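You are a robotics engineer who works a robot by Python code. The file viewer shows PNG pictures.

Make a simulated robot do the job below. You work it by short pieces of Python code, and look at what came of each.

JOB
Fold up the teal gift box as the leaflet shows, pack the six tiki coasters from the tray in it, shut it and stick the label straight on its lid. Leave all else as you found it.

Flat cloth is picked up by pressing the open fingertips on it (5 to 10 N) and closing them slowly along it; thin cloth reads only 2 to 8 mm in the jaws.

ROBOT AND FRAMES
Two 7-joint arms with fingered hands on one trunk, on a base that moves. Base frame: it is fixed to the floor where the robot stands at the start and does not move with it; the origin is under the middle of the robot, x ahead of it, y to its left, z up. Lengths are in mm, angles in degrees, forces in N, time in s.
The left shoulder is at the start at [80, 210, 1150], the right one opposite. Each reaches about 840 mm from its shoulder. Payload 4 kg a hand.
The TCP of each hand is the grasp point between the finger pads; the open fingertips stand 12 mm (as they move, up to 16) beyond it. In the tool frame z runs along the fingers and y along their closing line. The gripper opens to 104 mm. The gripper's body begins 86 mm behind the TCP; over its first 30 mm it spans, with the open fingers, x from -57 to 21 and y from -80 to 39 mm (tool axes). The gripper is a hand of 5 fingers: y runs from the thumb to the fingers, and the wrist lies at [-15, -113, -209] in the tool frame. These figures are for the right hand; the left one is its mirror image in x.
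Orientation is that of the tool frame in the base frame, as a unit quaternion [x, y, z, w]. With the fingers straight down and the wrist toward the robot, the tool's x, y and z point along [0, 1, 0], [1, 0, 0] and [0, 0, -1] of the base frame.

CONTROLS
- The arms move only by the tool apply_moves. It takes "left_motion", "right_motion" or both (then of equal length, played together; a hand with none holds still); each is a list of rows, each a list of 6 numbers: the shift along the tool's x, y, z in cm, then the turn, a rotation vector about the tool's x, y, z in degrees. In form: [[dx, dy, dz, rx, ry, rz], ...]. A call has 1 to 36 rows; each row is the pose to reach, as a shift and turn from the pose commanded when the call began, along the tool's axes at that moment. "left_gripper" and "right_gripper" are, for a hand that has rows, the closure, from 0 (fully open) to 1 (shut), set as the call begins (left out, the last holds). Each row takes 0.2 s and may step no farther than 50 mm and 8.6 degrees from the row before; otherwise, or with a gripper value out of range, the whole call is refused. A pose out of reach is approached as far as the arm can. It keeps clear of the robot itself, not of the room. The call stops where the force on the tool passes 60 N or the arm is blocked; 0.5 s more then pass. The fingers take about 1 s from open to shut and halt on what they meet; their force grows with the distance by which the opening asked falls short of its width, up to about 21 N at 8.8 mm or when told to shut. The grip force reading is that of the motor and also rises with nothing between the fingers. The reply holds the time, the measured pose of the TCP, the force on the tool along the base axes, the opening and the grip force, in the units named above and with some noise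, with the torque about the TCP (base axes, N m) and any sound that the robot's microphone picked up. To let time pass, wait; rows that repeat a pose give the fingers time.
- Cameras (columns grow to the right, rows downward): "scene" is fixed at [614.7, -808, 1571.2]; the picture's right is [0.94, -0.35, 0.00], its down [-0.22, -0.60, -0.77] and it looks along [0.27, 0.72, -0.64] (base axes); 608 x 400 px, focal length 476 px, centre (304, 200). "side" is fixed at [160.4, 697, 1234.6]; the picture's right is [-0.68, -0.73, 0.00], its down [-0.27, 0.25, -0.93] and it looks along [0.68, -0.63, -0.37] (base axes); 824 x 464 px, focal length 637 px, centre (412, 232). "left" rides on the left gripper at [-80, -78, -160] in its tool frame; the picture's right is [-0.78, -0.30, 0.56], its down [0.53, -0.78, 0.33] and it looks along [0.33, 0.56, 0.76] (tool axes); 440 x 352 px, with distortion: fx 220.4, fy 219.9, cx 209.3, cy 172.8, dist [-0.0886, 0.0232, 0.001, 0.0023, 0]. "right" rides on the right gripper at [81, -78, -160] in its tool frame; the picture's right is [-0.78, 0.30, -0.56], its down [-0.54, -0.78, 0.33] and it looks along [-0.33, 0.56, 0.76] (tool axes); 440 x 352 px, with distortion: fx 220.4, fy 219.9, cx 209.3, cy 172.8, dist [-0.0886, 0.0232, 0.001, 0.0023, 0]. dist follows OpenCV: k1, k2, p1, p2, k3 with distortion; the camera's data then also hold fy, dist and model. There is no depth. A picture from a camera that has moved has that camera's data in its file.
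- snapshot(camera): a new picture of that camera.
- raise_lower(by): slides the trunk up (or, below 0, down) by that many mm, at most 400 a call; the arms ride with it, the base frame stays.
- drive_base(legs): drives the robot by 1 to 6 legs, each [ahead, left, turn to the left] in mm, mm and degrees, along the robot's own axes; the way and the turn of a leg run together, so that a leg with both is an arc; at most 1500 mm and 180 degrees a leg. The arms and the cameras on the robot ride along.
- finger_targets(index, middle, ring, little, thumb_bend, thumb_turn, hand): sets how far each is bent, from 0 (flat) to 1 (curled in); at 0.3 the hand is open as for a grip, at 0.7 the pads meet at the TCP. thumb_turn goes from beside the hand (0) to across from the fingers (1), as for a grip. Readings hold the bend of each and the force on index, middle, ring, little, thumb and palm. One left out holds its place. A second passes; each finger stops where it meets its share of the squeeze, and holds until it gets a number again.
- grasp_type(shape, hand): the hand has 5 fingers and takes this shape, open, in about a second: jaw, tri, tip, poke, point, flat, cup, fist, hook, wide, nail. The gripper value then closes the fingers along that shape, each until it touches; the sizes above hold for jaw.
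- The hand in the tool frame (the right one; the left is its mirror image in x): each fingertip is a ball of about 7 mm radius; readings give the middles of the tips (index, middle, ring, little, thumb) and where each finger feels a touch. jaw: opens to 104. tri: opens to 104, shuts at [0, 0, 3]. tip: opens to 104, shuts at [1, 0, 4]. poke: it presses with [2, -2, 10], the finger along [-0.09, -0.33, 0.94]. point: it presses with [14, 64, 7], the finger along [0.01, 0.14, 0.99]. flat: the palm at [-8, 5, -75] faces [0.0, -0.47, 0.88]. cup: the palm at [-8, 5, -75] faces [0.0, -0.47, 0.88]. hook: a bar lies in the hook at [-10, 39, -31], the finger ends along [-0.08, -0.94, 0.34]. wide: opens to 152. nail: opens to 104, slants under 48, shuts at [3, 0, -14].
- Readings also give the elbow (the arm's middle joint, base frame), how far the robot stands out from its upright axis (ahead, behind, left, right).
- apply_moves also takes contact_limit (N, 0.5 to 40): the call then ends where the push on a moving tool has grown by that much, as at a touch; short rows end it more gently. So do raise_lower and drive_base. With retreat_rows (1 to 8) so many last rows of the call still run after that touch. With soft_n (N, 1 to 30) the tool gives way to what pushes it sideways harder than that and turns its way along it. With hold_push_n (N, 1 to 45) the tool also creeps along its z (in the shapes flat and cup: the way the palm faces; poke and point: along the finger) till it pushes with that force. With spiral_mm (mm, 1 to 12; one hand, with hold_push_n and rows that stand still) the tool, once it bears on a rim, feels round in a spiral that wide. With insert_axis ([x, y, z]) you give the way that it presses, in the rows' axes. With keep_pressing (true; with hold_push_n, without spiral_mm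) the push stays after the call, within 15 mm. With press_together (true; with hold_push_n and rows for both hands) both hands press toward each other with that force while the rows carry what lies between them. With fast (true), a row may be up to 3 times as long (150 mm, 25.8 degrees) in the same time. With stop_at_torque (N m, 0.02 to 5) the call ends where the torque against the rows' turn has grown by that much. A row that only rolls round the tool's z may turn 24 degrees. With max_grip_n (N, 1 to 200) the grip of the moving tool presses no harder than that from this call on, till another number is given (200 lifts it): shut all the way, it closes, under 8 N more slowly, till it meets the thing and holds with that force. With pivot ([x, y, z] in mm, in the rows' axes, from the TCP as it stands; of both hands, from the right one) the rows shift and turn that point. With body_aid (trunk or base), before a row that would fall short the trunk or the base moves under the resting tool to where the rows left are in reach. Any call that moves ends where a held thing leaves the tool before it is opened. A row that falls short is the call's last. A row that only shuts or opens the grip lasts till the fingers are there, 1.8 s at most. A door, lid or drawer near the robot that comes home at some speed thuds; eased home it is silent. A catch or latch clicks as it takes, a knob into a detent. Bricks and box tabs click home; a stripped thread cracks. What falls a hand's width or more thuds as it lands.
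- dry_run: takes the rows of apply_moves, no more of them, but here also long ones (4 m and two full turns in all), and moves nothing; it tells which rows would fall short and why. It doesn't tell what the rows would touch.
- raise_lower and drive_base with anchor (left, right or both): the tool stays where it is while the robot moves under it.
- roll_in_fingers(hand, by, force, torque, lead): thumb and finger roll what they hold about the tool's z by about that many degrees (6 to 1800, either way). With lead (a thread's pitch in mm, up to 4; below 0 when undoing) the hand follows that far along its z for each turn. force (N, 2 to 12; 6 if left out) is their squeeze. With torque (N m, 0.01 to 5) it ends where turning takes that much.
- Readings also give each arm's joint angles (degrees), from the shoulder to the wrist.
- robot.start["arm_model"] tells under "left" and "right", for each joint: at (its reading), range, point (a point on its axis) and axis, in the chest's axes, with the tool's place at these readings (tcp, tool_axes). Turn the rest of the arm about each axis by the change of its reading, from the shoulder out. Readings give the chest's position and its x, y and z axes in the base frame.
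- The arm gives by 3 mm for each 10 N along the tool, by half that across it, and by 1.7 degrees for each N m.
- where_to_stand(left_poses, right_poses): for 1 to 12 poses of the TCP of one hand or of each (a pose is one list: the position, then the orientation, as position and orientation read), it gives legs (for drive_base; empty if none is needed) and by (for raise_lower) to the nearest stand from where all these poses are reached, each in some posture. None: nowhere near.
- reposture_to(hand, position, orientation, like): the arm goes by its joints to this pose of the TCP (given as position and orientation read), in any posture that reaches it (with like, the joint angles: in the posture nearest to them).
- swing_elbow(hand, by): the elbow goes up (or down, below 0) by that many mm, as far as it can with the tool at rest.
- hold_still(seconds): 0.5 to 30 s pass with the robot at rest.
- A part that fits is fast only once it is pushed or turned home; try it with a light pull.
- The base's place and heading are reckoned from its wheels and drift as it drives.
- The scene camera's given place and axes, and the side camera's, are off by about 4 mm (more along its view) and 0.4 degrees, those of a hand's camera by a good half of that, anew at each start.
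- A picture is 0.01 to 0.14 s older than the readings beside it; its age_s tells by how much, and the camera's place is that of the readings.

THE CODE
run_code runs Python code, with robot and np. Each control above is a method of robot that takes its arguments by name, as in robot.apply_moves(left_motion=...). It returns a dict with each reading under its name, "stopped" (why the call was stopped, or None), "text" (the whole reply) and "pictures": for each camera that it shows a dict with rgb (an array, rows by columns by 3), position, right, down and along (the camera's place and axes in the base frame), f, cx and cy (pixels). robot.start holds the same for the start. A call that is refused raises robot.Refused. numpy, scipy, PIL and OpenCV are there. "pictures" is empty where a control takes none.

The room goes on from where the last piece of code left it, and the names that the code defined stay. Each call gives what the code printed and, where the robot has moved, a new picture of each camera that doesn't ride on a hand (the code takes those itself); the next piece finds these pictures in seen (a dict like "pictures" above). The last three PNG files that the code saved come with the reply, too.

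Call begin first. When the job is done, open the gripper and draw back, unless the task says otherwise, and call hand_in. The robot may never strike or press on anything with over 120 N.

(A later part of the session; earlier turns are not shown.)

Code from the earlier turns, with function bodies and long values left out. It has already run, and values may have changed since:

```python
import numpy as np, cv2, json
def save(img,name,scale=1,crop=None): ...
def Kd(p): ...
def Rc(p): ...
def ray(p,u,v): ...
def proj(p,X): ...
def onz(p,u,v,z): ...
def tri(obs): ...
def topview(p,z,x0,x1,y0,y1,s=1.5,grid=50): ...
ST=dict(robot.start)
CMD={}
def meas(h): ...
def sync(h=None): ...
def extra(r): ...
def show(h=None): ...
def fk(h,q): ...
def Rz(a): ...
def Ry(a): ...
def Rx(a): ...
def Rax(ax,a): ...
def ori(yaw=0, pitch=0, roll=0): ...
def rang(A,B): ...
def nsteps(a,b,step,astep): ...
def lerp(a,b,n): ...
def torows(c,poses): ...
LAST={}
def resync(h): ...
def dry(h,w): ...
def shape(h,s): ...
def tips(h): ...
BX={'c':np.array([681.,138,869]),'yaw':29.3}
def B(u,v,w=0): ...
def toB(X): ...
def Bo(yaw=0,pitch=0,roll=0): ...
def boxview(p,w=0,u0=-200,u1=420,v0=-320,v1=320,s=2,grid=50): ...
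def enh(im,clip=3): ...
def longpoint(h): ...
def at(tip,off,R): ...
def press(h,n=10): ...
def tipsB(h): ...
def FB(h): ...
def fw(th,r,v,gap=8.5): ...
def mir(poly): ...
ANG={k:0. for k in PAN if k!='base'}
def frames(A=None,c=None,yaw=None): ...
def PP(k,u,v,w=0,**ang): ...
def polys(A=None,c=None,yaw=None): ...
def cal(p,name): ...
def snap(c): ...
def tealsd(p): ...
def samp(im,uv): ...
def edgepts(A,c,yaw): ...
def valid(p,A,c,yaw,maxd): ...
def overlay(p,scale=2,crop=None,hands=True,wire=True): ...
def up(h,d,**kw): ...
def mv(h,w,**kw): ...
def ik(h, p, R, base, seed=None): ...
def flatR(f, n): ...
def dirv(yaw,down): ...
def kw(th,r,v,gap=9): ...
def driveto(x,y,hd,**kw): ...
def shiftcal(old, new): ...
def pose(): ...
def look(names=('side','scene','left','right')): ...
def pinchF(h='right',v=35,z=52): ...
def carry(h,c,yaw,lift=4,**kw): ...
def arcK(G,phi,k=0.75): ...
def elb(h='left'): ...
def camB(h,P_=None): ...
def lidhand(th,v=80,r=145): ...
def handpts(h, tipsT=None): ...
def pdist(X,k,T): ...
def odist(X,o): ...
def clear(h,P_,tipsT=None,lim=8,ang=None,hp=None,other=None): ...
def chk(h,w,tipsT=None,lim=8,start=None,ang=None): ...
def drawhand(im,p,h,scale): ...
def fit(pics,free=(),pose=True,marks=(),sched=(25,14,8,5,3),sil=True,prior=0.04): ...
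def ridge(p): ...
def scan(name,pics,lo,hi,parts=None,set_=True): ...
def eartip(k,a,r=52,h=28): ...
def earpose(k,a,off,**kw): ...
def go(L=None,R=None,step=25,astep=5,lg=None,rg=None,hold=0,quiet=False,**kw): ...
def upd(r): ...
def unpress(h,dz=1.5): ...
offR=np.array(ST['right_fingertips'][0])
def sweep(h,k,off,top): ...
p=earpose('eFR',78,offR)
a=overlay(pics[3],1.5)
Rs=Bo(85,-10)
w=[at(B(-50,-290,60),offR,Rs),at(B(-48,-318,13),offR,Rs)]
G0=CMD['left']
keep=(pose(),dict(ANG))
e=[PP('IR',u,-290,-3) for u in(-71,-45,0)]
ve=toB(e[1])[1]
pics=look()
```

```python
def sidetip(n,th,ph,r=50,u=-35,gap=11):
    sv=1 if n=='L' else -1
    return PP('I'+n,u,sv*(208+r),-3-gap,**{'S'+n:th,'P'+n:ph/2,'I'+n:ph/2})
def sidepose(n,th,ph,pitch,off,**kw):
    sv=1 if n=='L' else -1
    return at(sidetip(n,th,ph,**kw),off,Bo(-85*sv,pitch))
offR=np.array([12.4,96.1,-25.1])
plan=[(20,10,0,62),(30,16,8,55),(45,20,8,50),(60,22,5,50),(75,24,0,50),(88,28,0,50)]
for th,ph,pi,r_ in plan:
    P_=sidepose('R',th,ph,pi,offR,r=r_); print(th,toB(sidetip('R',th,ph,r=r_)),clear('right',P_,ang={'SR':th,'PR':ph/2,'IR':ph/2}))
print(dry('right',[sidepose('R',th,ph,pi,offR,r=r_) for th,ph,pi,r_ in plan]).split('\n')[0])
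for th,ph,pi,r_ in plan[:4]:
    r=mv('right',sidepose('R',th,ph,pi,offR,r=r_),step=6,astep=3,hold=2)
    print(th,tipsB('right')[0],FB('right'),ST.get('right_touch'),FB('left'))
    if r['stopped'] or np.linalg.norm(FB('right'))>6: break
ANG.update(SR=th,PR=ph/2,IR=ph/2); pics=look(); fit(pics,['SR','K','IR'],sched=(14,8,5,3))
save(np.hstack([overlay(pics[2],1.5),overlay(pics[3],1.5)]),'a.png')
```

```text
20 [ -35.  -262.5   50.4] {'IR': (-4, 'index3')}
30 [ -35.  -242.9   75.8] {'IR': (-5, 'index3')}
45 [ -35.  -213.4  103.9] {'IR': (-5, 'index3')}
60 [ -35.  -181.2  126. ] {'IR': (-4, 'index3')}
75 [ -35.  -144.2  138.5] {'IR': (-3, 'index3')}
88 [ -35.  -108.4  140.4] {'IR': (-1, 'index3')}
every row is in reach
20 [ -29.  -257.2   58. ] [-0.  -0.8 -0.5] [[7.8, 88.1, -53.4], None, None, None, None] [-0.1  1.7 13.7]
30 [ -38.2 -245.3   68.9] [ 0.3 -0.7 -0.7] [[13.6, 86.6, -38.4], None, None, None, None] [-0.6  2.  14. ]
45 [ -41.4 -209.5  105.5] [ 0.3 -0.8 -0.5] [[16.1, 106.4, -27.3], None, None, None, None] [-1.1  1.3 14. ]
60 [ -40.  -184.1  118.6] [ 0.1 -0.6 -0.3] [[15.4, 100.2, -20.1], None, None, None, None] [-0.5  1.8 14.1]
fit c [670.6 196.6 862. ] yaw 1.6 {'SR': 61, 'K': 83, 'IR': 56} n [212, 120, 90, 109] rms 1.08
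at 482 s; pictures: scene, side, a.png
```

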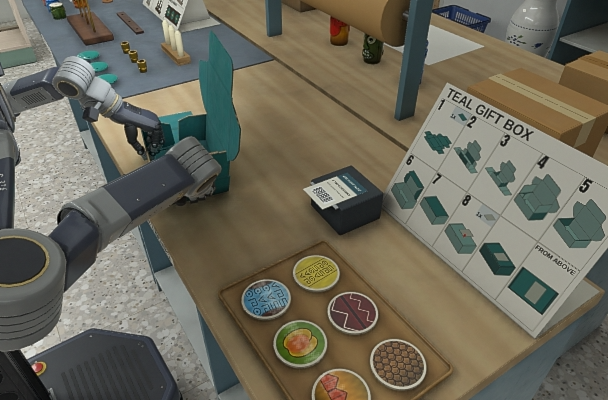

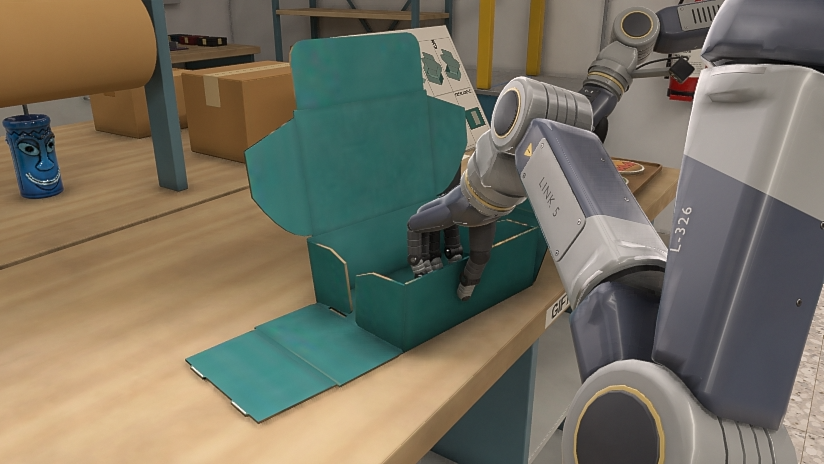

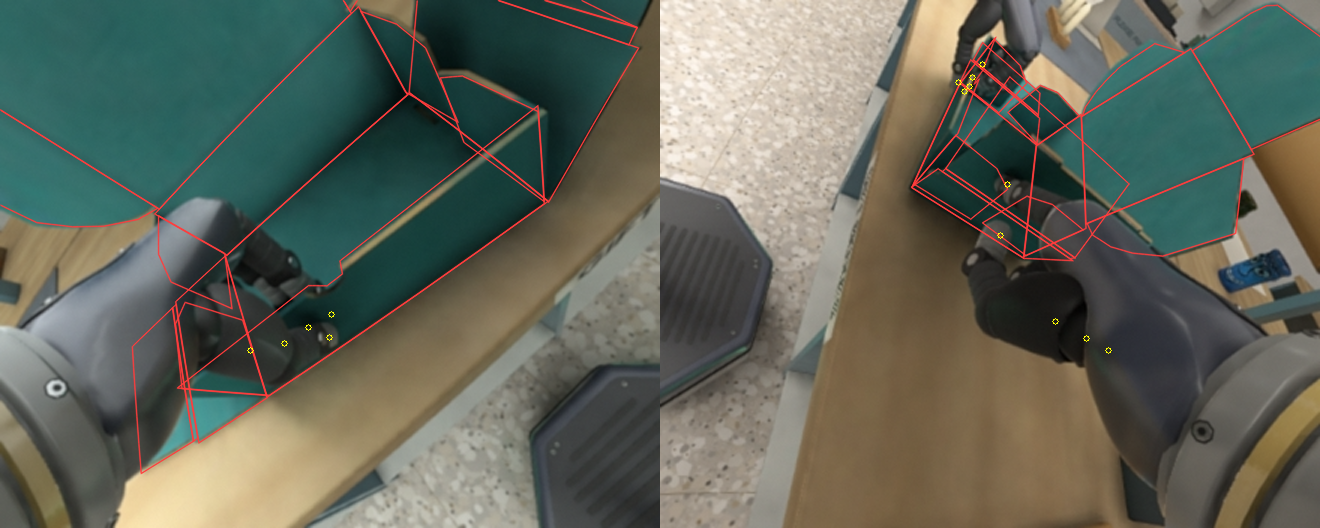

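```python
ANG.update(IR=11,F=89)
plan=[(75,24,0,50),(88,26,0,50),(90,45,-5,50),(90,70,-12,50),(88,95,-22,50)]
for th,ph,pi,r_ in plan:
    P_=sidepose('R',th,ph,pi,offR,r=r_,u=-20); print(th,ph,clear('right',P_,ang={'SR':th,'PR':ph/2,'IR':ph/2}))
print(dry('right',[sidepose('R',th,ph,pi,offR,r=r_,u=-20) for th,ph,pi,r_ in plan]).split('\n')[0])
ims=[]
for th,ph,pi,r_ in plan[:4]:
    r=mv('right',sidepose('R',th,ph,pi,offR,r=r_,u=-20),step=5,astep=3,hold=3)
    print(th,ph,tipsB('right')[0],FB('right'),ST['right_finger forces'],FB('left'))
    ANG.update(SR=th,PR=ph/2,IR=ph/2); ims.append(overlay(snap('left'),1.5))
    if r['stopped'] or np.linalg.norm(FB('right'))>5: break
save(np.hstack([ims[-1],overlay(snap('right'),1.5,wire=False)]),'a.png')
```

```text
75 24 {'IR': (4, 'index3')}
88 26 {'IR': (2, 'index3')}
90 45 {'IR': (0, 'index3')}
90 70 {'IR': (-1, 'index3')}
88 95 {'IR': (-3, 'index3')}
every row is in reach
75 24 [ -14.3 -150.1  131.5] [-0.1 -0.7  0.4] [0.7, 0.1, 0.1, 0.0, 0.0, 0.0] [-0.7  0.7 13.8]
88 26 [ -14.3 -111.8  137.3] [ 0.  -0.8  0.4] [1.1, 0.0, 0.0, 0.0, 0.0, 0.0] [-0.4  0.4 13.4]
90 45 [-16.1 -89.3 130.2] [ 0.3 -1.4  1.5] [1.9, 0.0, 0.0, 0.0, 0.0, 0.0] [-1.3  0.1 14.4]
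90 70 [-21.  -69.8 116.7] [ 0.2 -0.4  2. ] [1.7, 0.0, 0.0, 0.0, 0.0, 0.1] [ 0.   2.1 13.4]
at 492 s; pictures: scene, side, a.png
```

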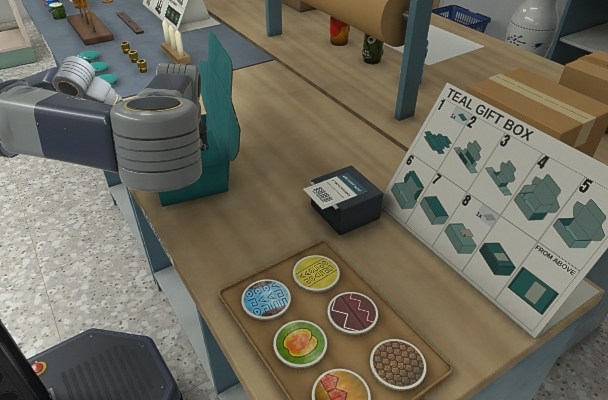

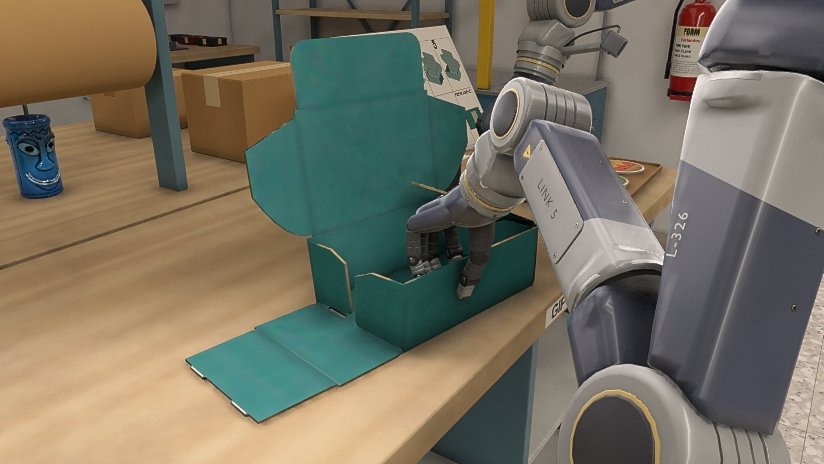

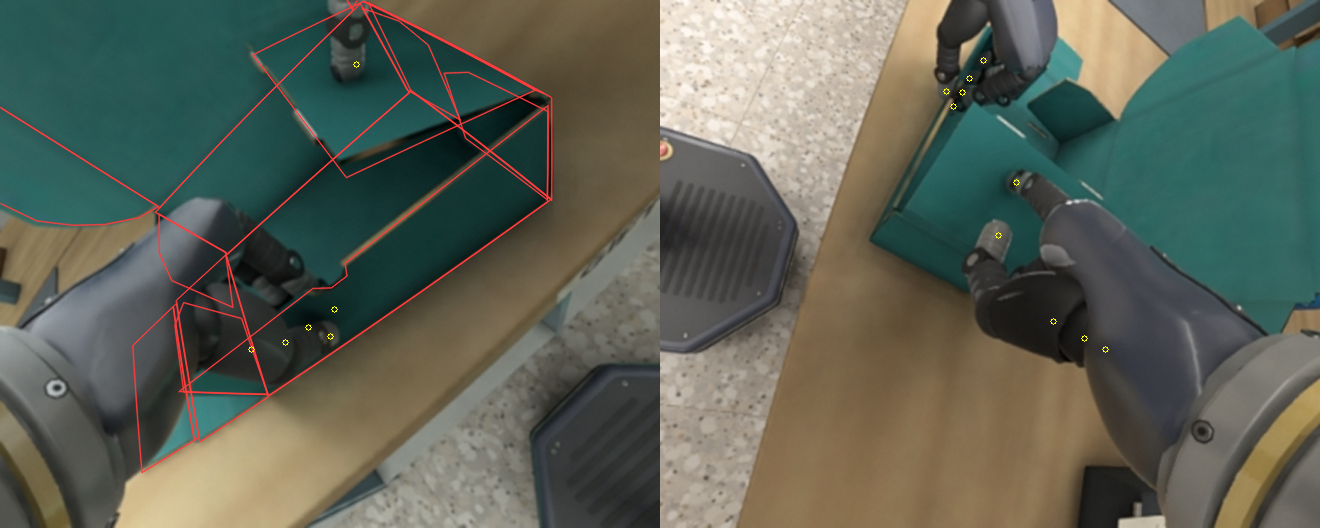

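```python
th,ph,pi,r_=plan[4]
r=mv('right',[sidepose('R',90,83,-17,offR,u=-20),sidepose('R',90,97,-22,offR,u=-20)],step=5,astep=3,hold=3); print(tipsB('right')[0],FB('right'))
ANG.update(SR=90,PR=48,IR=48); a=overlay(snap('left'),1.5)
back=[sidepose('R',90,70,-12,offR,u=-20),sidepose('R',85,45,-5,offR,u=-20),sidepose('R',70,35,0,offR,u=-20),sidepose('R',55,25,0,offR,u=-20),at(B(-20,-230,150),offR,Bo(85,0))]
mv('right',back,step=10,hold=1)
shape('right','jaw'); upd(robot.hold_still(seconds=2))
pics=look(); ANG.update(SR=57,PR=20,IR=20); scan('SR',pics,40,80); scan('IR',pics,-10,60)
print(ST['right_fingertips'],tipsB('right'))
save(np.hstack([a,overlay(pics[2],1.5),overlay(pics[3],1.5)]),'a.png')
```

```text
[-14.7 -50.2  97.8] [-0.1 -0.3  1.4]
SR best 74.0 [('side', 53, 0.2), ('scene', 80, 0.3), ('left', 72, 0.1), ('right', 74, 0.6)]
IR best 46.0 [('side', 24, 0.4), ('scene', 54, 0.1), ('left', 59, 0.7), ('right', 45, 1.1)]
[[6.3, 59.1, 2.2], [-10.6, 58.2, 4.1], [-28.3, 59.1, -0.2], [-43.7, 56.9, -18.6], [-0.2, -59.1, 1.8]] [[ -17.4 -265.7  124.7]
 [  -0.7 -268.2  122.8]
 [  17.1 -268.9  127.1]
 [  32.2 -272.4  145.5]
 [ -21.6 -384.   125.1]]
at 502 s; pictures: scene, side, a.png
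```

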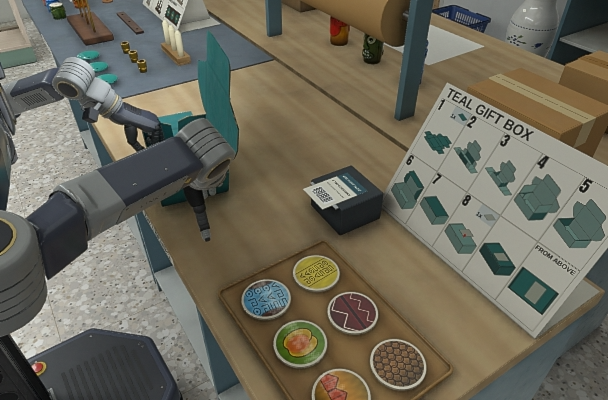

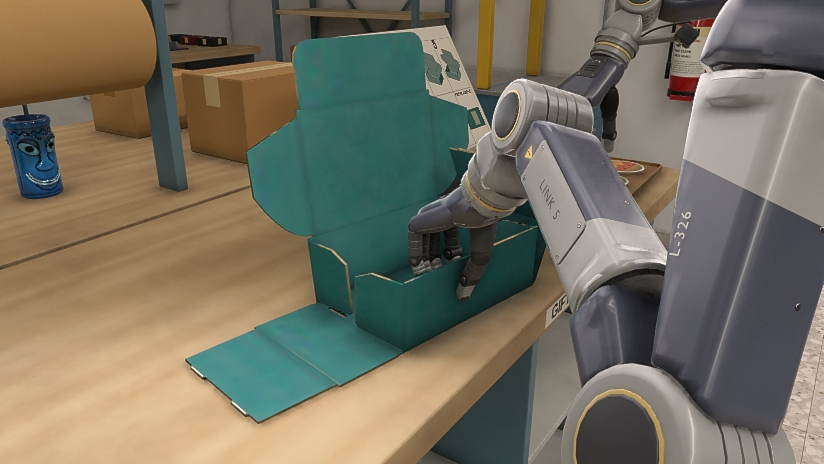

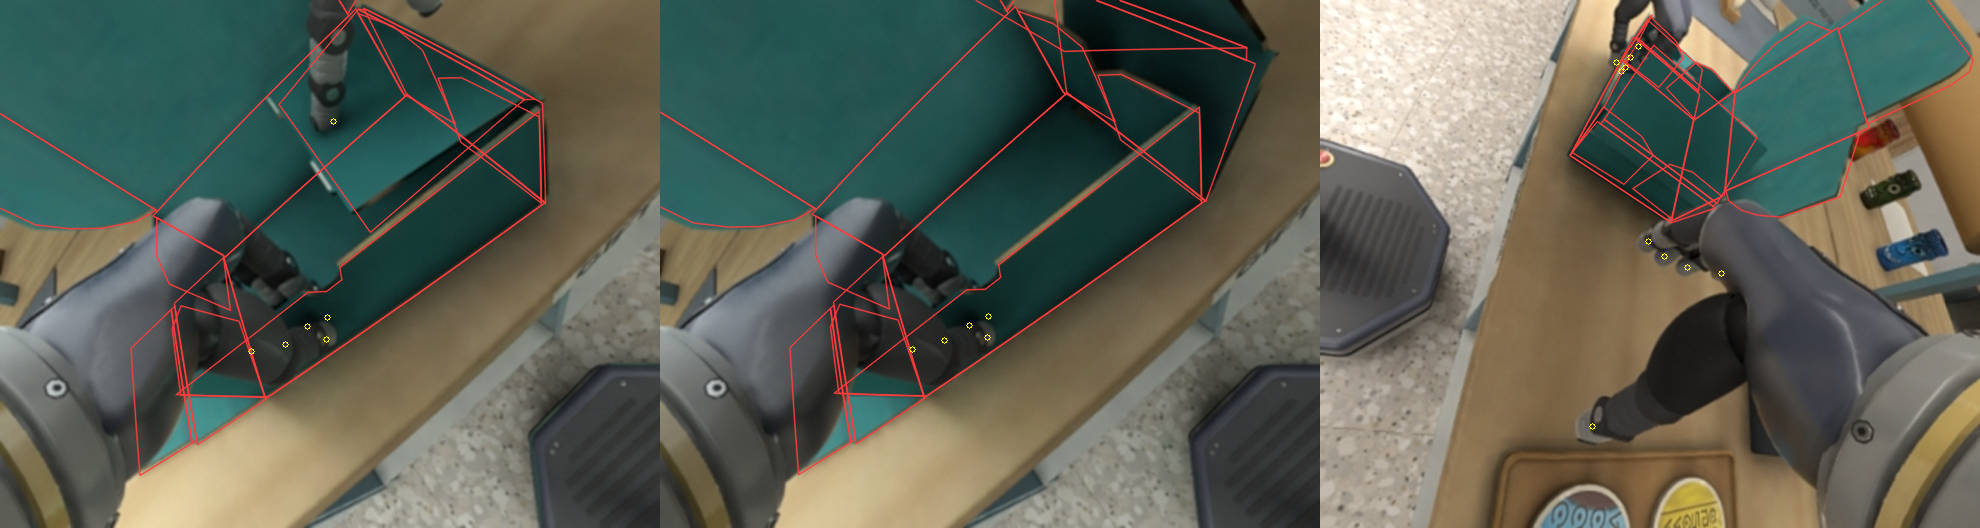

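```python
def jawtips(h,g):
    o=np.array([[6,59,3],[-11,59,4],[-28,60,0],[-43,57,-19],[0,-60,2.]]);c=np.array([[6,7,4],[-11,7,4],[-27,8,0],[-42,10,-12],[0,-8,3.]])
    t=o+(c-o)*g
    if h=='left': t[:,0]*=-1
    return t
def rollpose(n,th,ph,pitch,g=None,r=50,u=0,gap=8.5,sT=126.5):
    h='left' if n=='L' else 'right'; sv=1 if n=='L' else -1
    Fp=sidetip(n,th,ph,r=r,u=u,gap=gap); R=Bo(-90*sv,pitch)
    if g is None:
        d=(sT-abs(toB(Fp)[1]))/np.cos(np.radians(pitch)); g=float(np.clip(1-(d-15)/104,0,1))
    return at(Fp,jawtips(h,g)[1],R),g
ANG.update(SR=70,PR=32,IR=32)
steps=[(70,50,22,0),(72,66,22,0),(82,70,22,0),(90,76,22,0),(90,90,22,0),(90,95,22,.15),(90,100,22,.3),(90,104,21,None),(90,115,18,None),(90,125,15,None),(90,135,12,None),(90,145,9,None),(90,155,6,None),(90,165,3,None),(90,173,0,None),(90,180,0,None)]
W=[]
for th,ph,pi,g in steps:
    P_,g=rollpose('R',th,ph,pi,g); W.append((P_,g)); T_=jawtips('right',g)
    print(th,ph,round(g,2),toB(P_[0]+P_[1]@T_[1]),toB(P_[0]+P_[1]@T_[4]),clear('right',P_,T_,ang={'SR':th,'PR':ph/2,'IR':ph/2}))
chk('right',[W[0][0]]); print(dry('right',[x[0] for x in W]).split('\n')[0])
```

```text
70 50 0 [   0.  -129.4  133.4] [ -11.  -240.5   90.7] {'IR': (-1, 'index3')}
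72 66 0 [  -0.  -111.3  126.9] [ -11.  -222.4   84.2] {'IR': (-1, 'middle3')}
82 70 0 [  0.  -86.6 121.2] [ -11.  -197.7   78.5] {'IR': (-2, 'middle3')}
90 76 0 [  0.  -67.  110.9] [ -11.  -178.1   68.2] {'IR': (-2, 'middle3')}
90 90 0 [ -0.  -62.4  98.6] [ -11.  -173.5   55.9] {'IR': (-2, 'middle3')}
90 95 0.15 [  0.  -61.5  94. ] [ -11. -158.   57.] {'IR': (-2, 'middle3')}
90 100 0.3 [  0.  -61.   89.3] [ -11. -143.   58.] {'IR': (-2, 'middle3')}
90 104 0.47 [  0.  -60.8  85.6] [ -11.  -127.    61.8] {'eFR': (4, 'thumb2'), 'SR': (0, 'thumb2'), 'IR': (-2, 'middle3')}
90 115 0.49 [ -0.  -61.8  75.4] [ -11.  -127.    55.8] {'eFR': (4, 'thumb2'), 'SR': (-1, 'thumb2'), 'IR': (-2, 'middle3')}
90 125 0.52 [  0.  -64.3  66.4] [ -11.  -126.9   51.2] {'eFR': (4, 'thumb2'), 'SR': (-1, 'thumb2'), 'IR': (-2, 'middle3')}
90 135 0.57 [  0.  -68.2  58.1] [ -11.  -126.8   47.1] {'eFR': (4, 'thumb2'), 'SR': (-1, 'thumb2'), 'IR': (-2, 'middle3')}
90 145 0.63 [ -0.  -73.5  50.5] [ -11.  -126.7   43.5] {'eFR': (4, 'thumb2'), 'SR': (-1, 'thumb2'), 'IR': (-2, 'middle3')}
90 155 0.69 [ -0. -80.  44.] [ -11.  -126.6   40.4] {'eFR': (4, 'thumb2'), 'SR': (-1, 'thumb2'), 'IR': (-2, 'middle3')}
90 165 0.77 [ -0.  -87.5  38.8] [ -11.  -126.6   38. ] {'eFR': (4, 'thumb2'), 'SR': (-1, 'thumb2'), 'IR': (-2, 'middle3')}
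90 173 0.83 [ -0.  -94.   35.5] [ -11.  -126.5   36.7] {'eFR': (4, 'thumb2'), 'SR': (-1, 'thumb2'), 'IR': (-2, 'middle3')}
90 180 0.89 [  -0.  -100.    33.5] [ -11.  -126.5   34.6] {'eFR': (2, 'index3'), 'eKR': (7, 'ring3'), 'SR': (-1, 'thumb2'), 'IR': (-2, 'middle3')}
every row is in reach
at 504 s; pictures: scene, side
```

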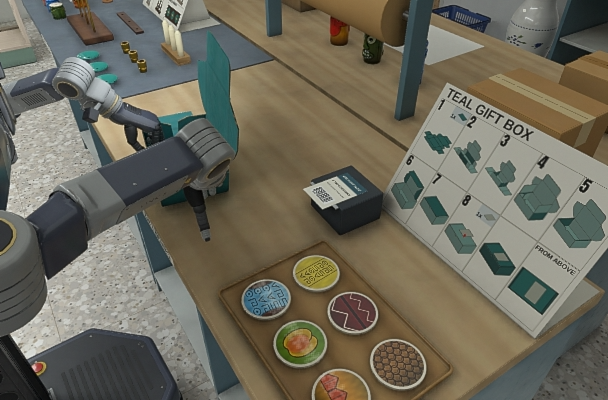

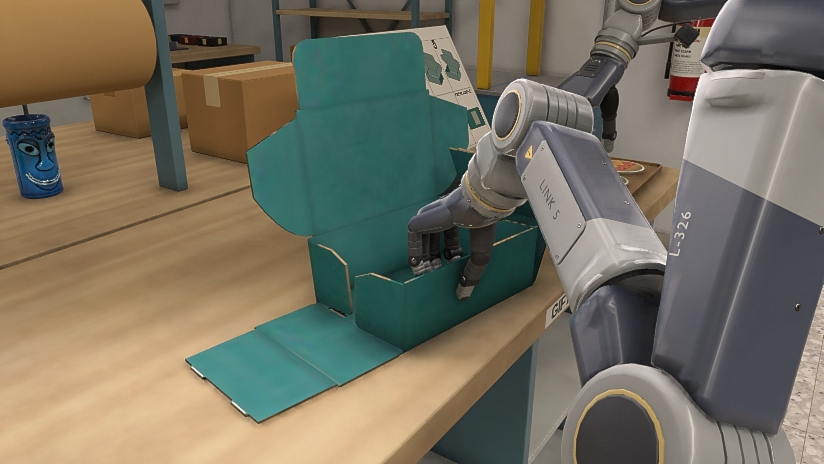

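```python
def runroll(h,idx):
    o='left' if h=='right' else 'right'; n='L' if h=='left' else 'R'
    for i in idx:
        P_,g=W[i]; th,ph=steps[i][:2]
        r=mv(h,P_,step=5 if i else 15,astep=2 if i else 4,hold=2,**{h[0]+'g':g})
        t=tipsB(h); print(ph,'w',r[h+'_gripper_width'],t[1],t[4],FB(h),r[h+'_finger forces'],FB(o),[l for l in r['text'].split('\n') if 'sound' in l or 'click' in l])
        ANG.update({'S'+n:th,'P'+n:ph/2,'I'+n:ph/2})
        if r['stopped'] or np.linalg.norm(FB(h))>9: print('halt'); break
runroll('right',range(0,11))
save(np.hstack([overlay(snap('left'),2),overlay(snap('right'),2,wire=False)]),'a.png')
```

```text
50 w 94.7 [   0.3 -128.   134.2] [ -10.  -237.6   92.4] [ 0.3 -0.   0. ] [0.1, 0.1, 0.0, 0.1, 0.0, 0.1] [-0.6  0.2 14.7] []
66 w 93.8 [  -0.2 -109.   127.7] [ -11.  -219.4   84.6] [-0.1 -0.2 -0. ] [0.0, 0.4, 0.0, 0.0, 0.0, 0.0] [-0.   0.1 14.7] []
70 w 93.8 [ -0.5 -84.4 121.3] [ -11.3 -194.8   78.4] [ 0.1 -0.2  0.3] [0.0, 0.7, 0.0, 0.0, 0.0, 0.0] [-0.3 -0.2 14.6] []
76 w 94.1 [ -0.  -65.5 113. ] [ -10.9 -175.9   69.9] [ 0.1 -0.3  0.3] [0.0, 0.7, 0.0, 0.0, 0.1, 0.0] [ 0.7  0.1 13.6] []
90 w 94.6 [ -0.6 -59.4  98.9] [ -11.6 -170.4   56. ] [-0.  -0.6  1.2] [0.0, 1.0, 0.1, 0.1, 0.1, 0.1] [ 1.2 -0.2 14.3] []
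95 w 89.0 [  0.1 -59.5  96.6] [ -10.6 -156.4   58. ] [-0.2  0.3  1.2] [0.0, 1.0, 0.1, 0.0, 0.0, 0.0] [ 0.7 -0.2 14. ] []
100 w 76.1 [ -1.  -58.   89.3] [ -10.8 -140.    56.1] [-0.4 -0.4  2. ] [0.8, 0.9, 0.0, 0.0, 0.0, 0.0] [ 0.1 -0.3 14.2] []
104 w 48.8 [  1.4 -65.4  84. ] [  -8.3 -124.4   61.6] [ 0.2 -2.7  0.4] [1.5, 0.7, 0.0, 0.0, 8.3, 0.1] [ 0.1  0.6 14.3] []
115 w 52.1 [  0.2 -60.7  77.4] [ -10.4 -124.9   56. ] [ 1.  -2.2  3.3] [1.9, 0.1, 0.0, 0.0, 1.3, 0.0] [ 1.6  0.7 13.7] []
125 w 47.5 [  0.7 -62.6  66.5] [ -11.  -125.2   51.3] [ 0.2 -1.9  3.7] [1.7, 0.1, 0.3, 0.0, 1.7, 0.0] [ 1.4  0.5 13.7] []
135 w 45.2 [ -0.4 -64.4  59.2] [  -9.7 -125.3   46.5] [ 0.2 -2.1  4.1] [1.3, 0.0, 0.7, 0.0, 2.2, 0.0] [ 1.1  0.8 13.8] []
at 522 s; pictures: scene, side, a.png
```

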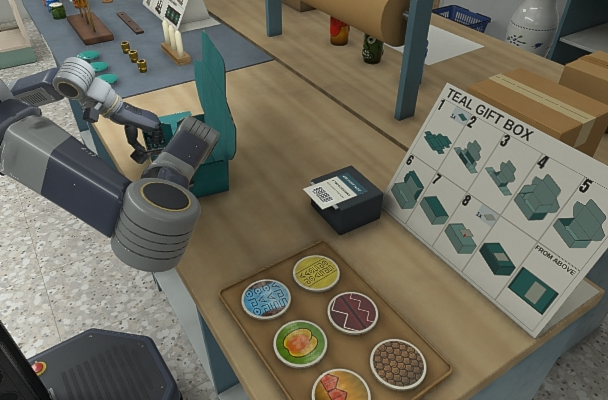

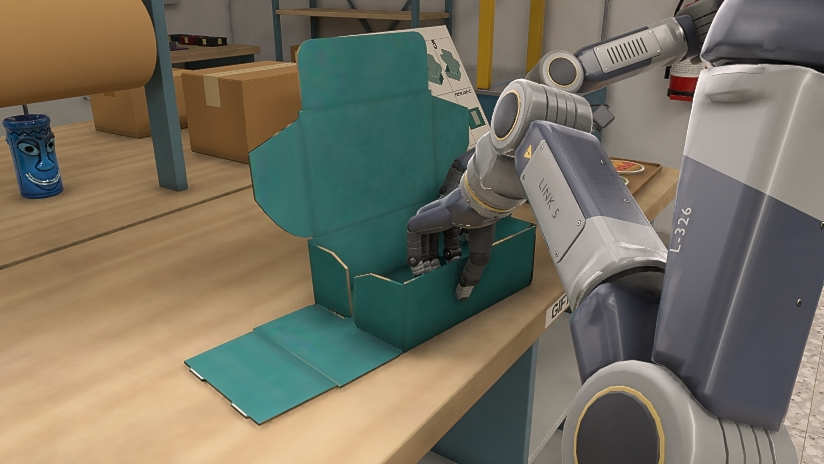

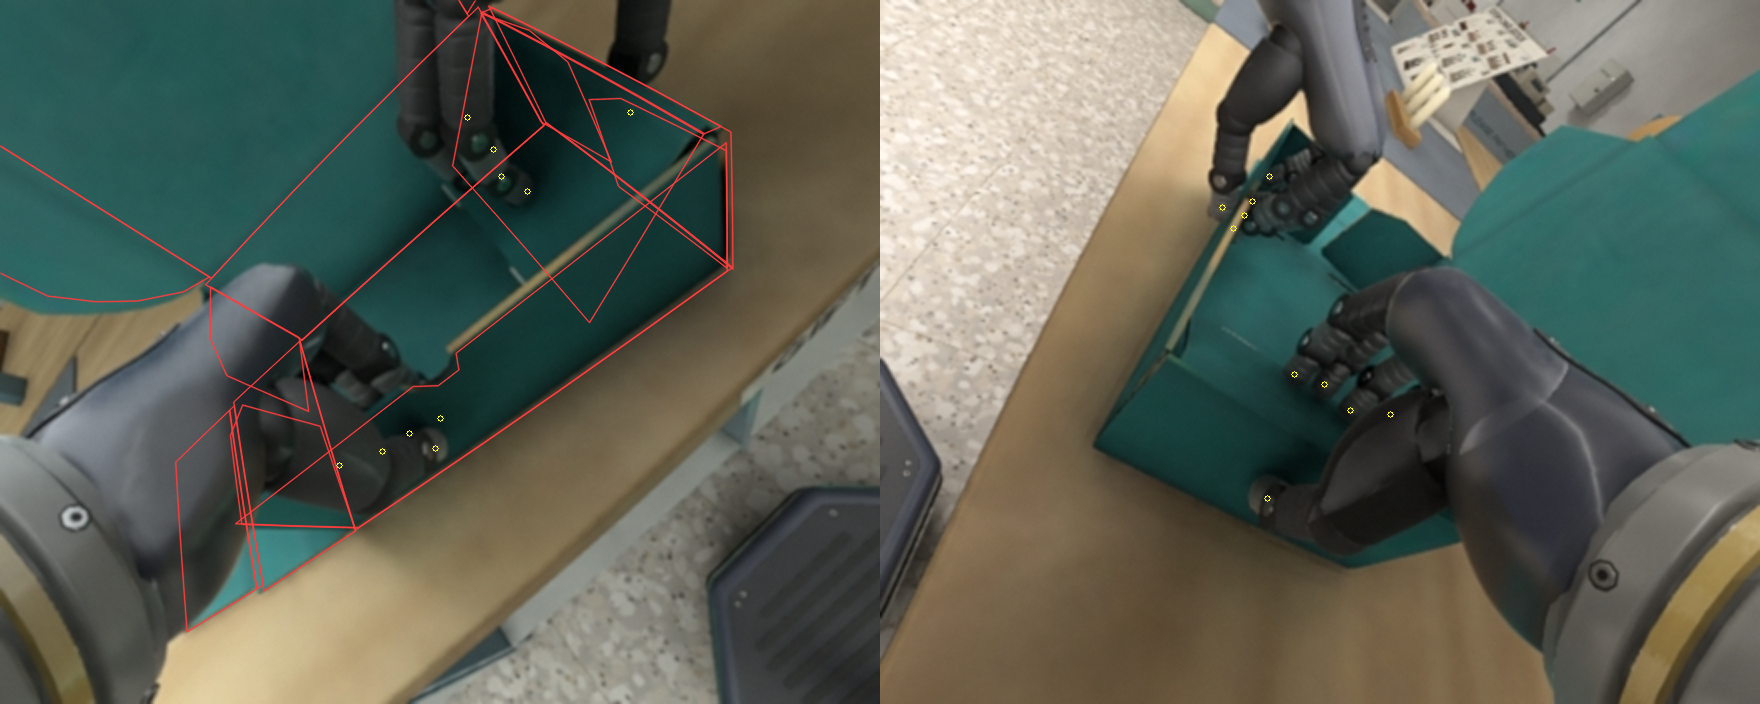

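```python
ANG['K']=87
runroll('right',range(11,16))
print(LAST['r']['text'][-700:])
save(np.hstack([overlay(snap('left'),2,wire=False),overlay(snap('right'),2,wire=False)]),'a.png')
```

```text
145 w 38.0 [  1.2 -73.3  52.8] [  -8.8 -124.    45.9] [ 0.9 -2.4  3.9] [2.4, 0.1, 0.4, 0.1, 6.4, 0.0] [ 1.   0.7 13.4] []
155 w 33.6 [  0.7 -79.5  44.7] [  -9.1 -125.1   41.7] [-0.2 -6.4  5.6] [1.4, 0.1, 0.1, 0.1, 3.8, 0.1] [ 0.8  1.5 13.8] []
165 w 25.7 [ -0.6 -85.7  39.4] [ -11.4 -124.2   39.5] [ 1.4 -4.8  5. ] [1.8, 0.1, 0.0, 0.0, 4.5, 0.0] [ 0.5  1.3 13.8] []
173 w 22.4 [  0.2 -89.6  40. ] [  -9.1 -123.9   40. ] [ 1.5 -0.1  8.6] [10.4, 2.3, 2.8, 0.0, 13.6, 0.0] [ 1.2  0.3 13.2] []
180 w 21.3 [ -0.1 -91.6  39.5] [  -9.9 -124.5   38.9] [ 1.   1.8 11. ] [14.0, 4.2, 3.5, 0.0, 18.1, 0.0] [ 1.6  0.1 12.8] []
halt
 0.62, 1.0]
right_finger forces: [14.0, 4.2, 3.5, 0.0, 18.1, 0.0]
right_fingertips: [[5.6, 16.6, 3.3], [-10.4, 17.0, 1.6], [-27.8, 16.7, 0.1], [-42.7, 16.0, -12.5], [-0.7, -16.0, 1.9]]
right_touch: [[5.6, 12.7, 4.4], [-11.3, 12.5, 3.3], [-28.2, 12.8, 1.0], -, [-2.0, -10.8, 2.2]]
right_joint angles: [47.5, 77.8, -112.6, 101.8, 89.1, -35.9, -26.9]
right_elbow: [623.3, -308.3, 1206.7]
right joints allow a turn about the tool's z of: [0.0, -160.0]
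trunk travel left (down, up): [-634.0, 206.0]
robot x, y, heading: [255.0, 47.2, 15.6]
stands out: [474.0, 270.0, 422.0, 508.0]
chest position: [250.9, 44.4, 1259.0]
chest axes: [[0.9638, 0.2668, -0.0005], [-0.2668, 0.9638, 0.0001], [0.0005, 0.0, 1.0]]
at 528 s; pictures: scene, side, a.png
```

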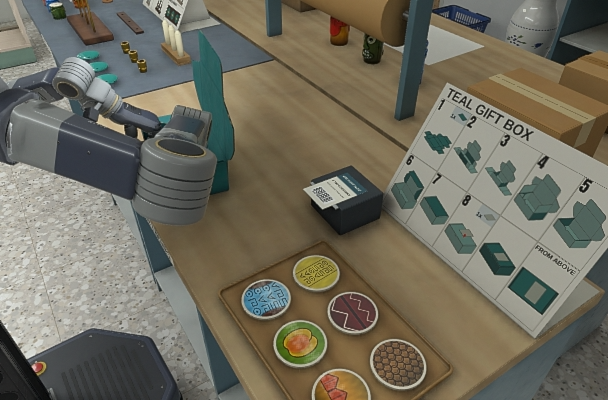

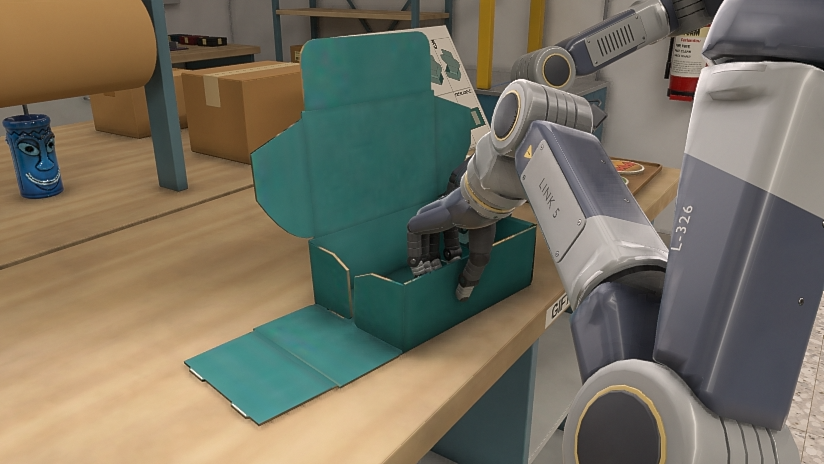

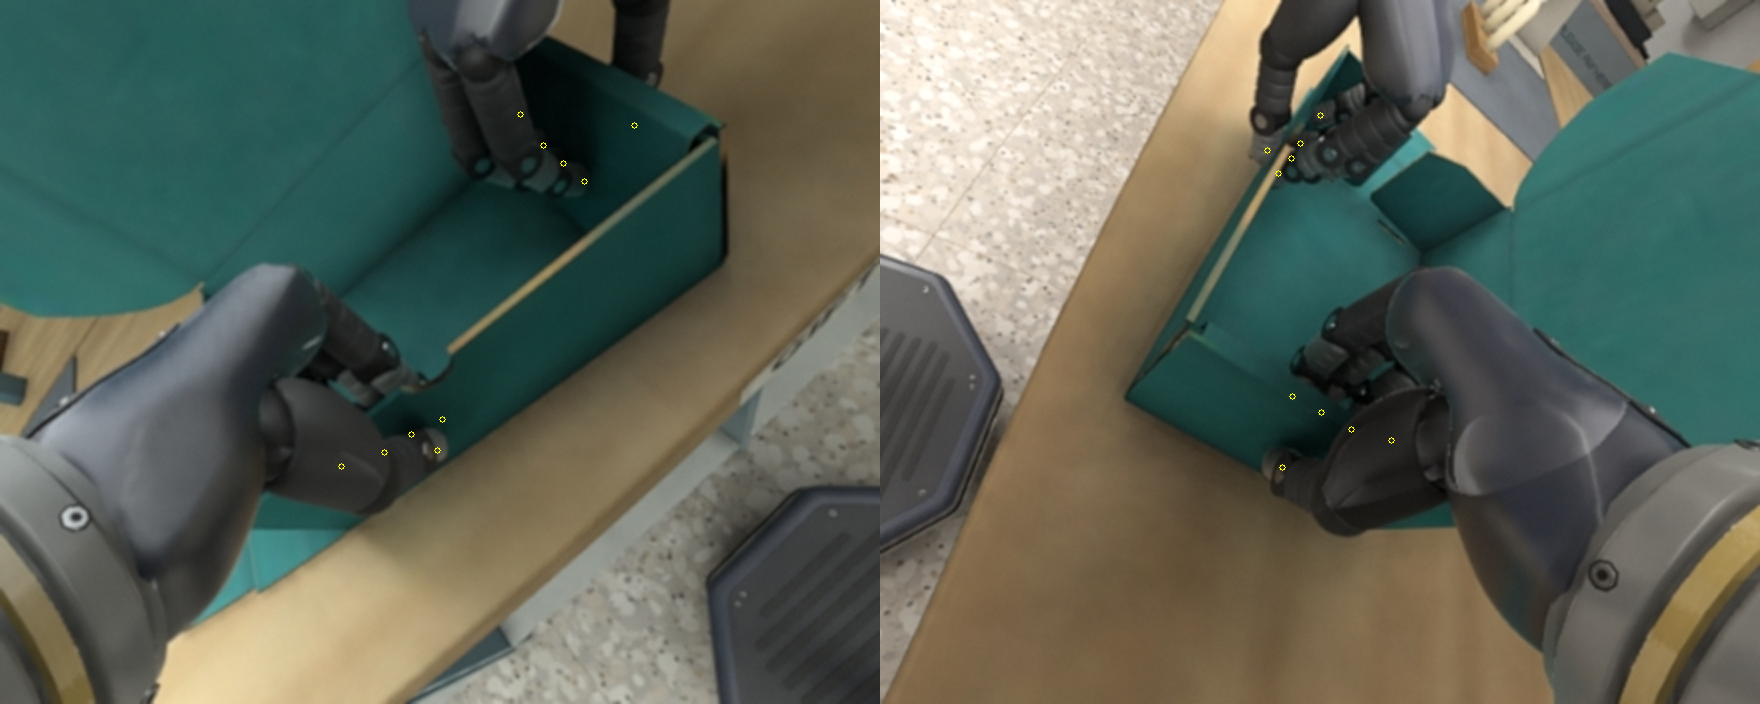

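```python
def snd(r): return {k:v for k,v in r.items() if 'sound' in k or 'heard' in k}
for i in range(5):
    r=up('right',1.5,hold=2,rg=1.0 if i==0 else None)
    t=tipsB('right'); print('w',r['right_gripper_width'],t[1],t[4],FB('right'),r['right_finger forces'],FB('left'),snd(r))
    if r['right_gripper_width']<14 or FB('right')[2]<-3: break
save(np.hstack([overlay(snap('left'),2,wire=False),overlay(snap('right'),2,wire=False)]),'a.png')
```

```text
w 21.1 [ -0.1 -91.9  39.5] [  -9.5 -124.5   38.9] [0.6 1.4 9.4] [13.5, 4.1, 3.4, 0.0, 17.6, 0.0] [ 0.9  0.4 13.4] {}
w 21.1 [  1.2 -91.8  38.5] [  -9.5 -124.7   39.1] [0.9 2.3 6.7] [13.4, 4.4, 3.3, 0.0, 17.1, 0.0] [ 0.7 -0.1 13.3] {}
w 20.8 [  0.4 -91.9  40.2] [ -10.3 -124.9   40.9] [1.8 4.5 2.1] [12.5, 4.3, 3.0, 0.0, 15.5, 0.0] [-0.2 -0.9 13.6] {}
w 20.7 [  0.1 -93.2  39.7] [ -10.6 -126.2   40.6] [-0.   3.4  0.4] [11.8, 3.9, 2.7, 0.0, 15.0, 0.0] [-1.1 -0.6 13.3] {}
w 20.8 [ -0.9 -91.6  42.7] [ -13.1 -123.9   43.2] [-1.   3.2 -0. ] [11.0, 3.8, 2.8, 0.0, 14.8, 0.0] [-1.1 -0.4 13.7] {}
at 531 s; pictures: scene, side, a.png
```

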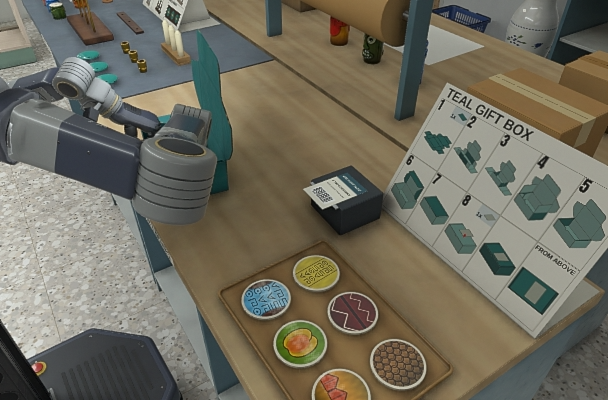

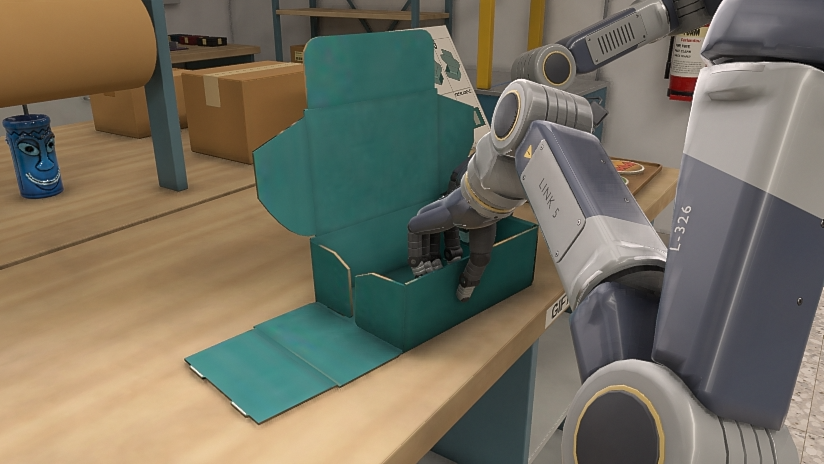

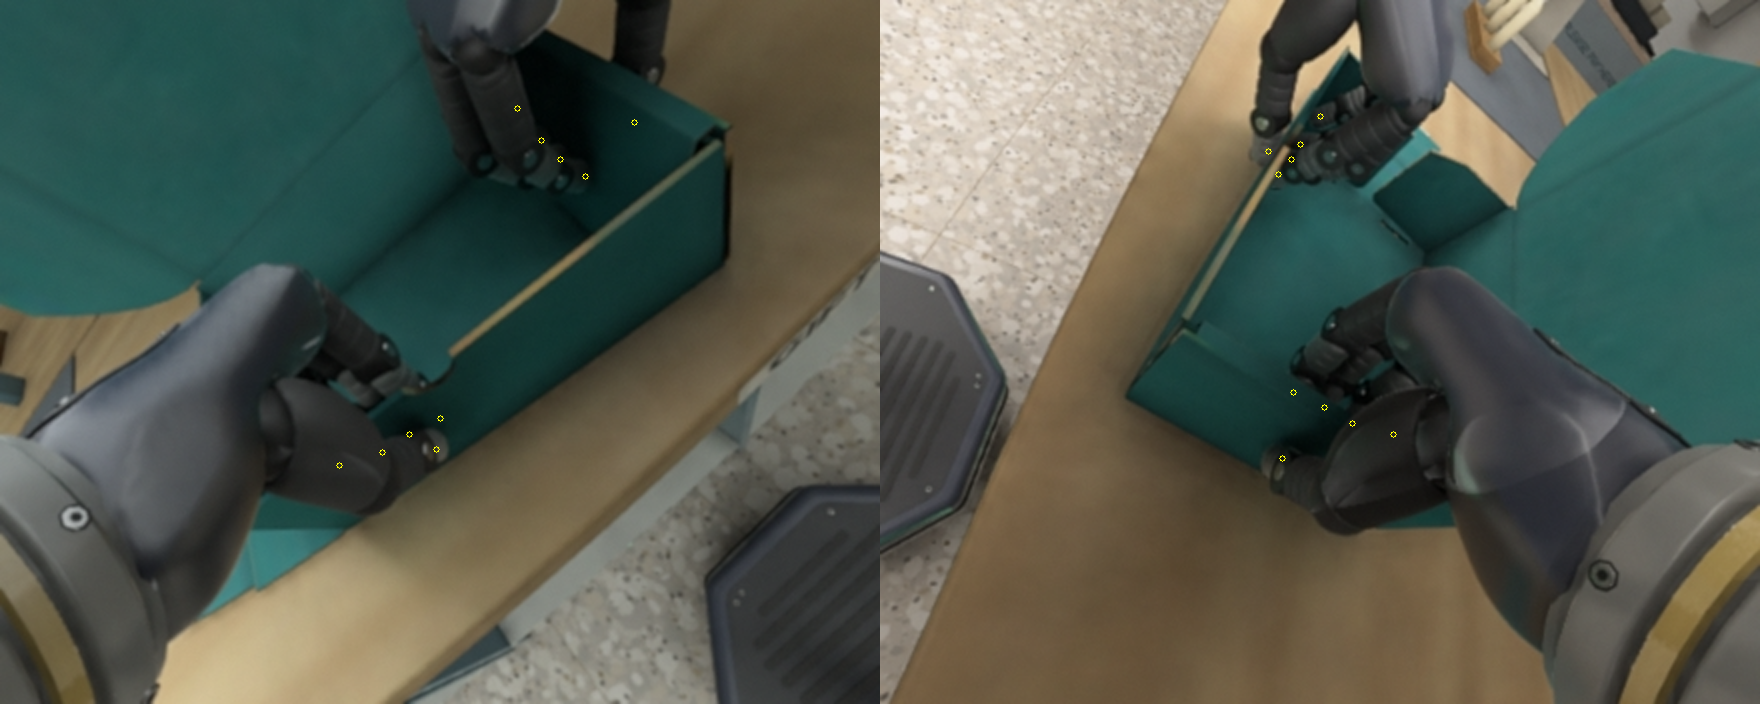

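```python
Lp=snap('left');Rp=snap('right')
def zoom(p,crop,s,gamma=0.6):
    im=p['rgb'][crop[1]:crop[3],crop[0]:crop[2]].astype(np.float32)/255
    return cv2.resize((im**gamma*255).astype(np.uint8),None,fx=s,fy=s,interpolation=cv2.INTER_CUBIC)
save(np.hstack([zoom(Lp,(235,0,385,150),6),zoom(Rp,(110,110,260,260),6)]),'a.png')
```

```text
at 531 s; pictures: a.png
```

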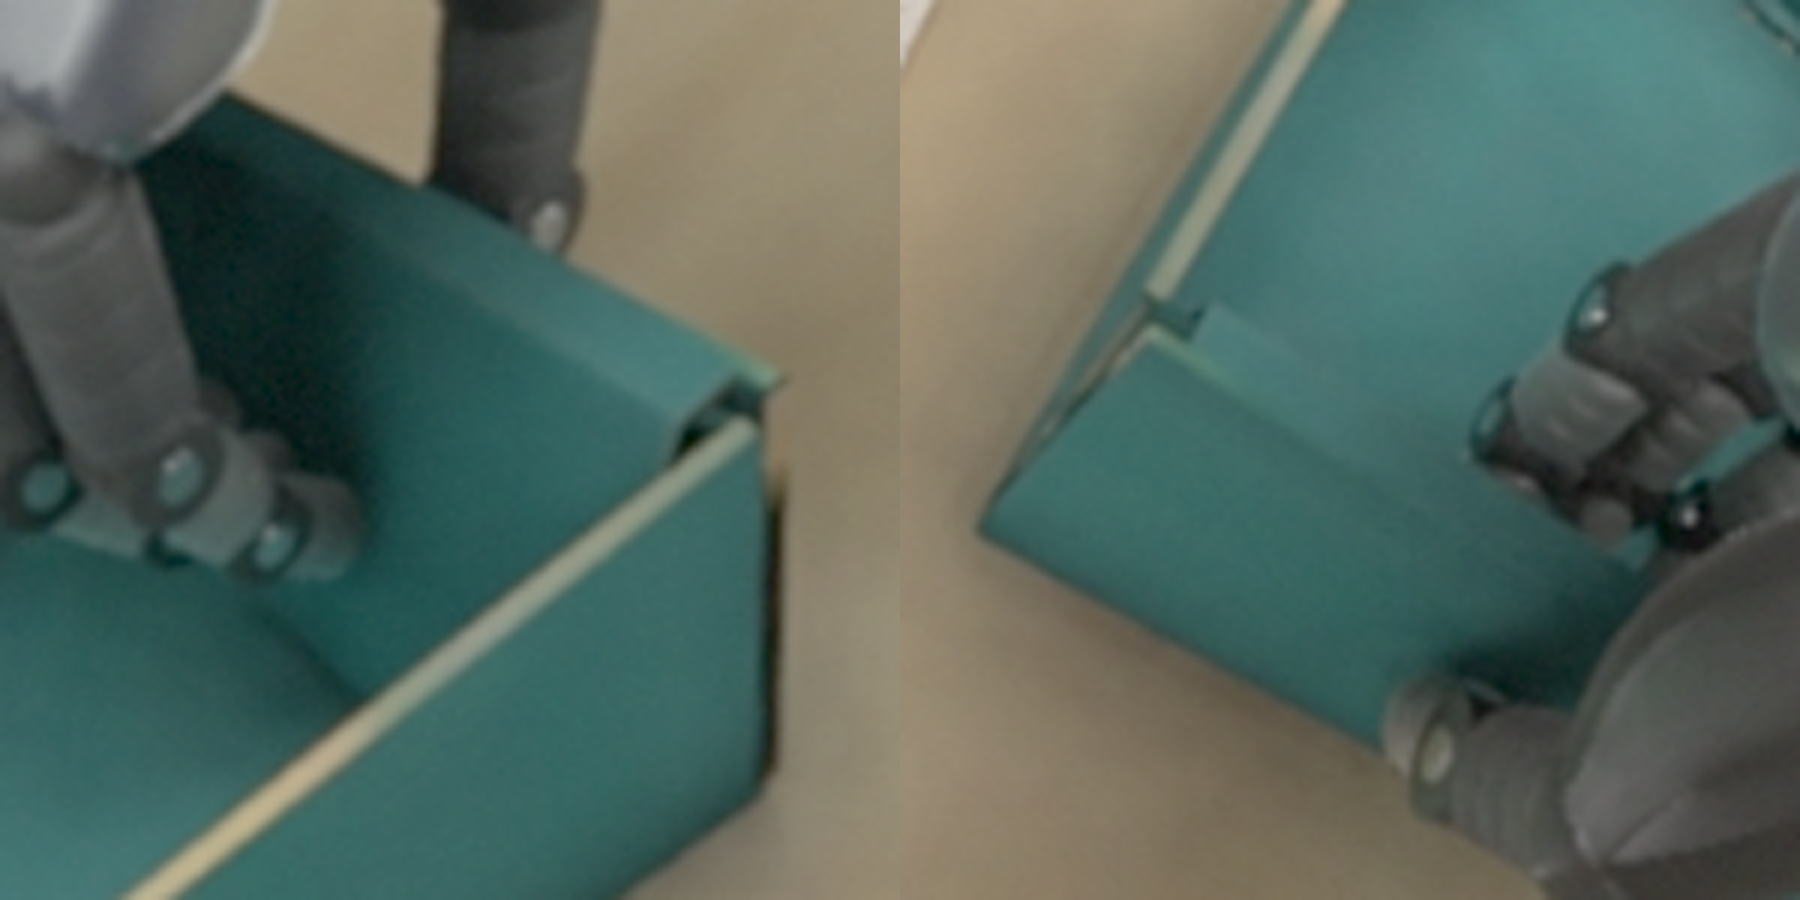

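```python
for nm,a,b in(('outer top',(365,63),(151.7,165)),('spine outer',(357.5,62.5),(158.7,166.3)),('spine inner',(348,70.8),(161.3,160.8)),('front wall top end',(360,71),(152.5,159))):
    X,e=tri([(Lp,a[0]-.4,a[1]-.4),(Rp,b[0]-.4,b[1]-.4)]); print(nm,toB(X),e)
def onplane(p,u,v,axis,val):
    o,r=ray(p,u,v); ob=toB(o); rb=r@Rz(BX['yaw']); return ob+rb*(val-ob[axis])/rb[axis]
for px in((235+345/6,690/6),(235+250/6,595/6)): print('bottom edge',onplane(Lp,*px,2,0))
for px in((365,63),(357.5,62.5),(348,70.8)): print(onplane(Lp,*px,0,-73))
print(onplane(Lp,235+775/6,775/6,2,-2),onplane(Rp,110+80/6,110+528/6,2,-2))
save(np.hstack([overlay(Lp,6,(235,0,385,150)),overlay(Rp,6,(110,110,260,260))]),'a.png')
```

```text
outer top [ -77.8 -118.3   83.3] [2.4, 2.4]
spine outer [ -73.8 -116.4   83.1] [2.2, 2.2]
spine inner [ -73.4 -110.5   81.2] [2.6, 2.6]
front wall top end [ -79.1 -113.6   81.9] [2.3, 2.3]
bottom edge [-12.  -84.4   0. ]
bottom edge [ 20.  -85.1   0. ]
[ -73.  -120.    79.5]
[ -73.  -115.    84.7]
[ -73.  -108.4   84.1]
[ -72.2 -119.1   -2. ] [ -76.6 -117.6   -2. ]
at 531 s; pictures: a.png
```

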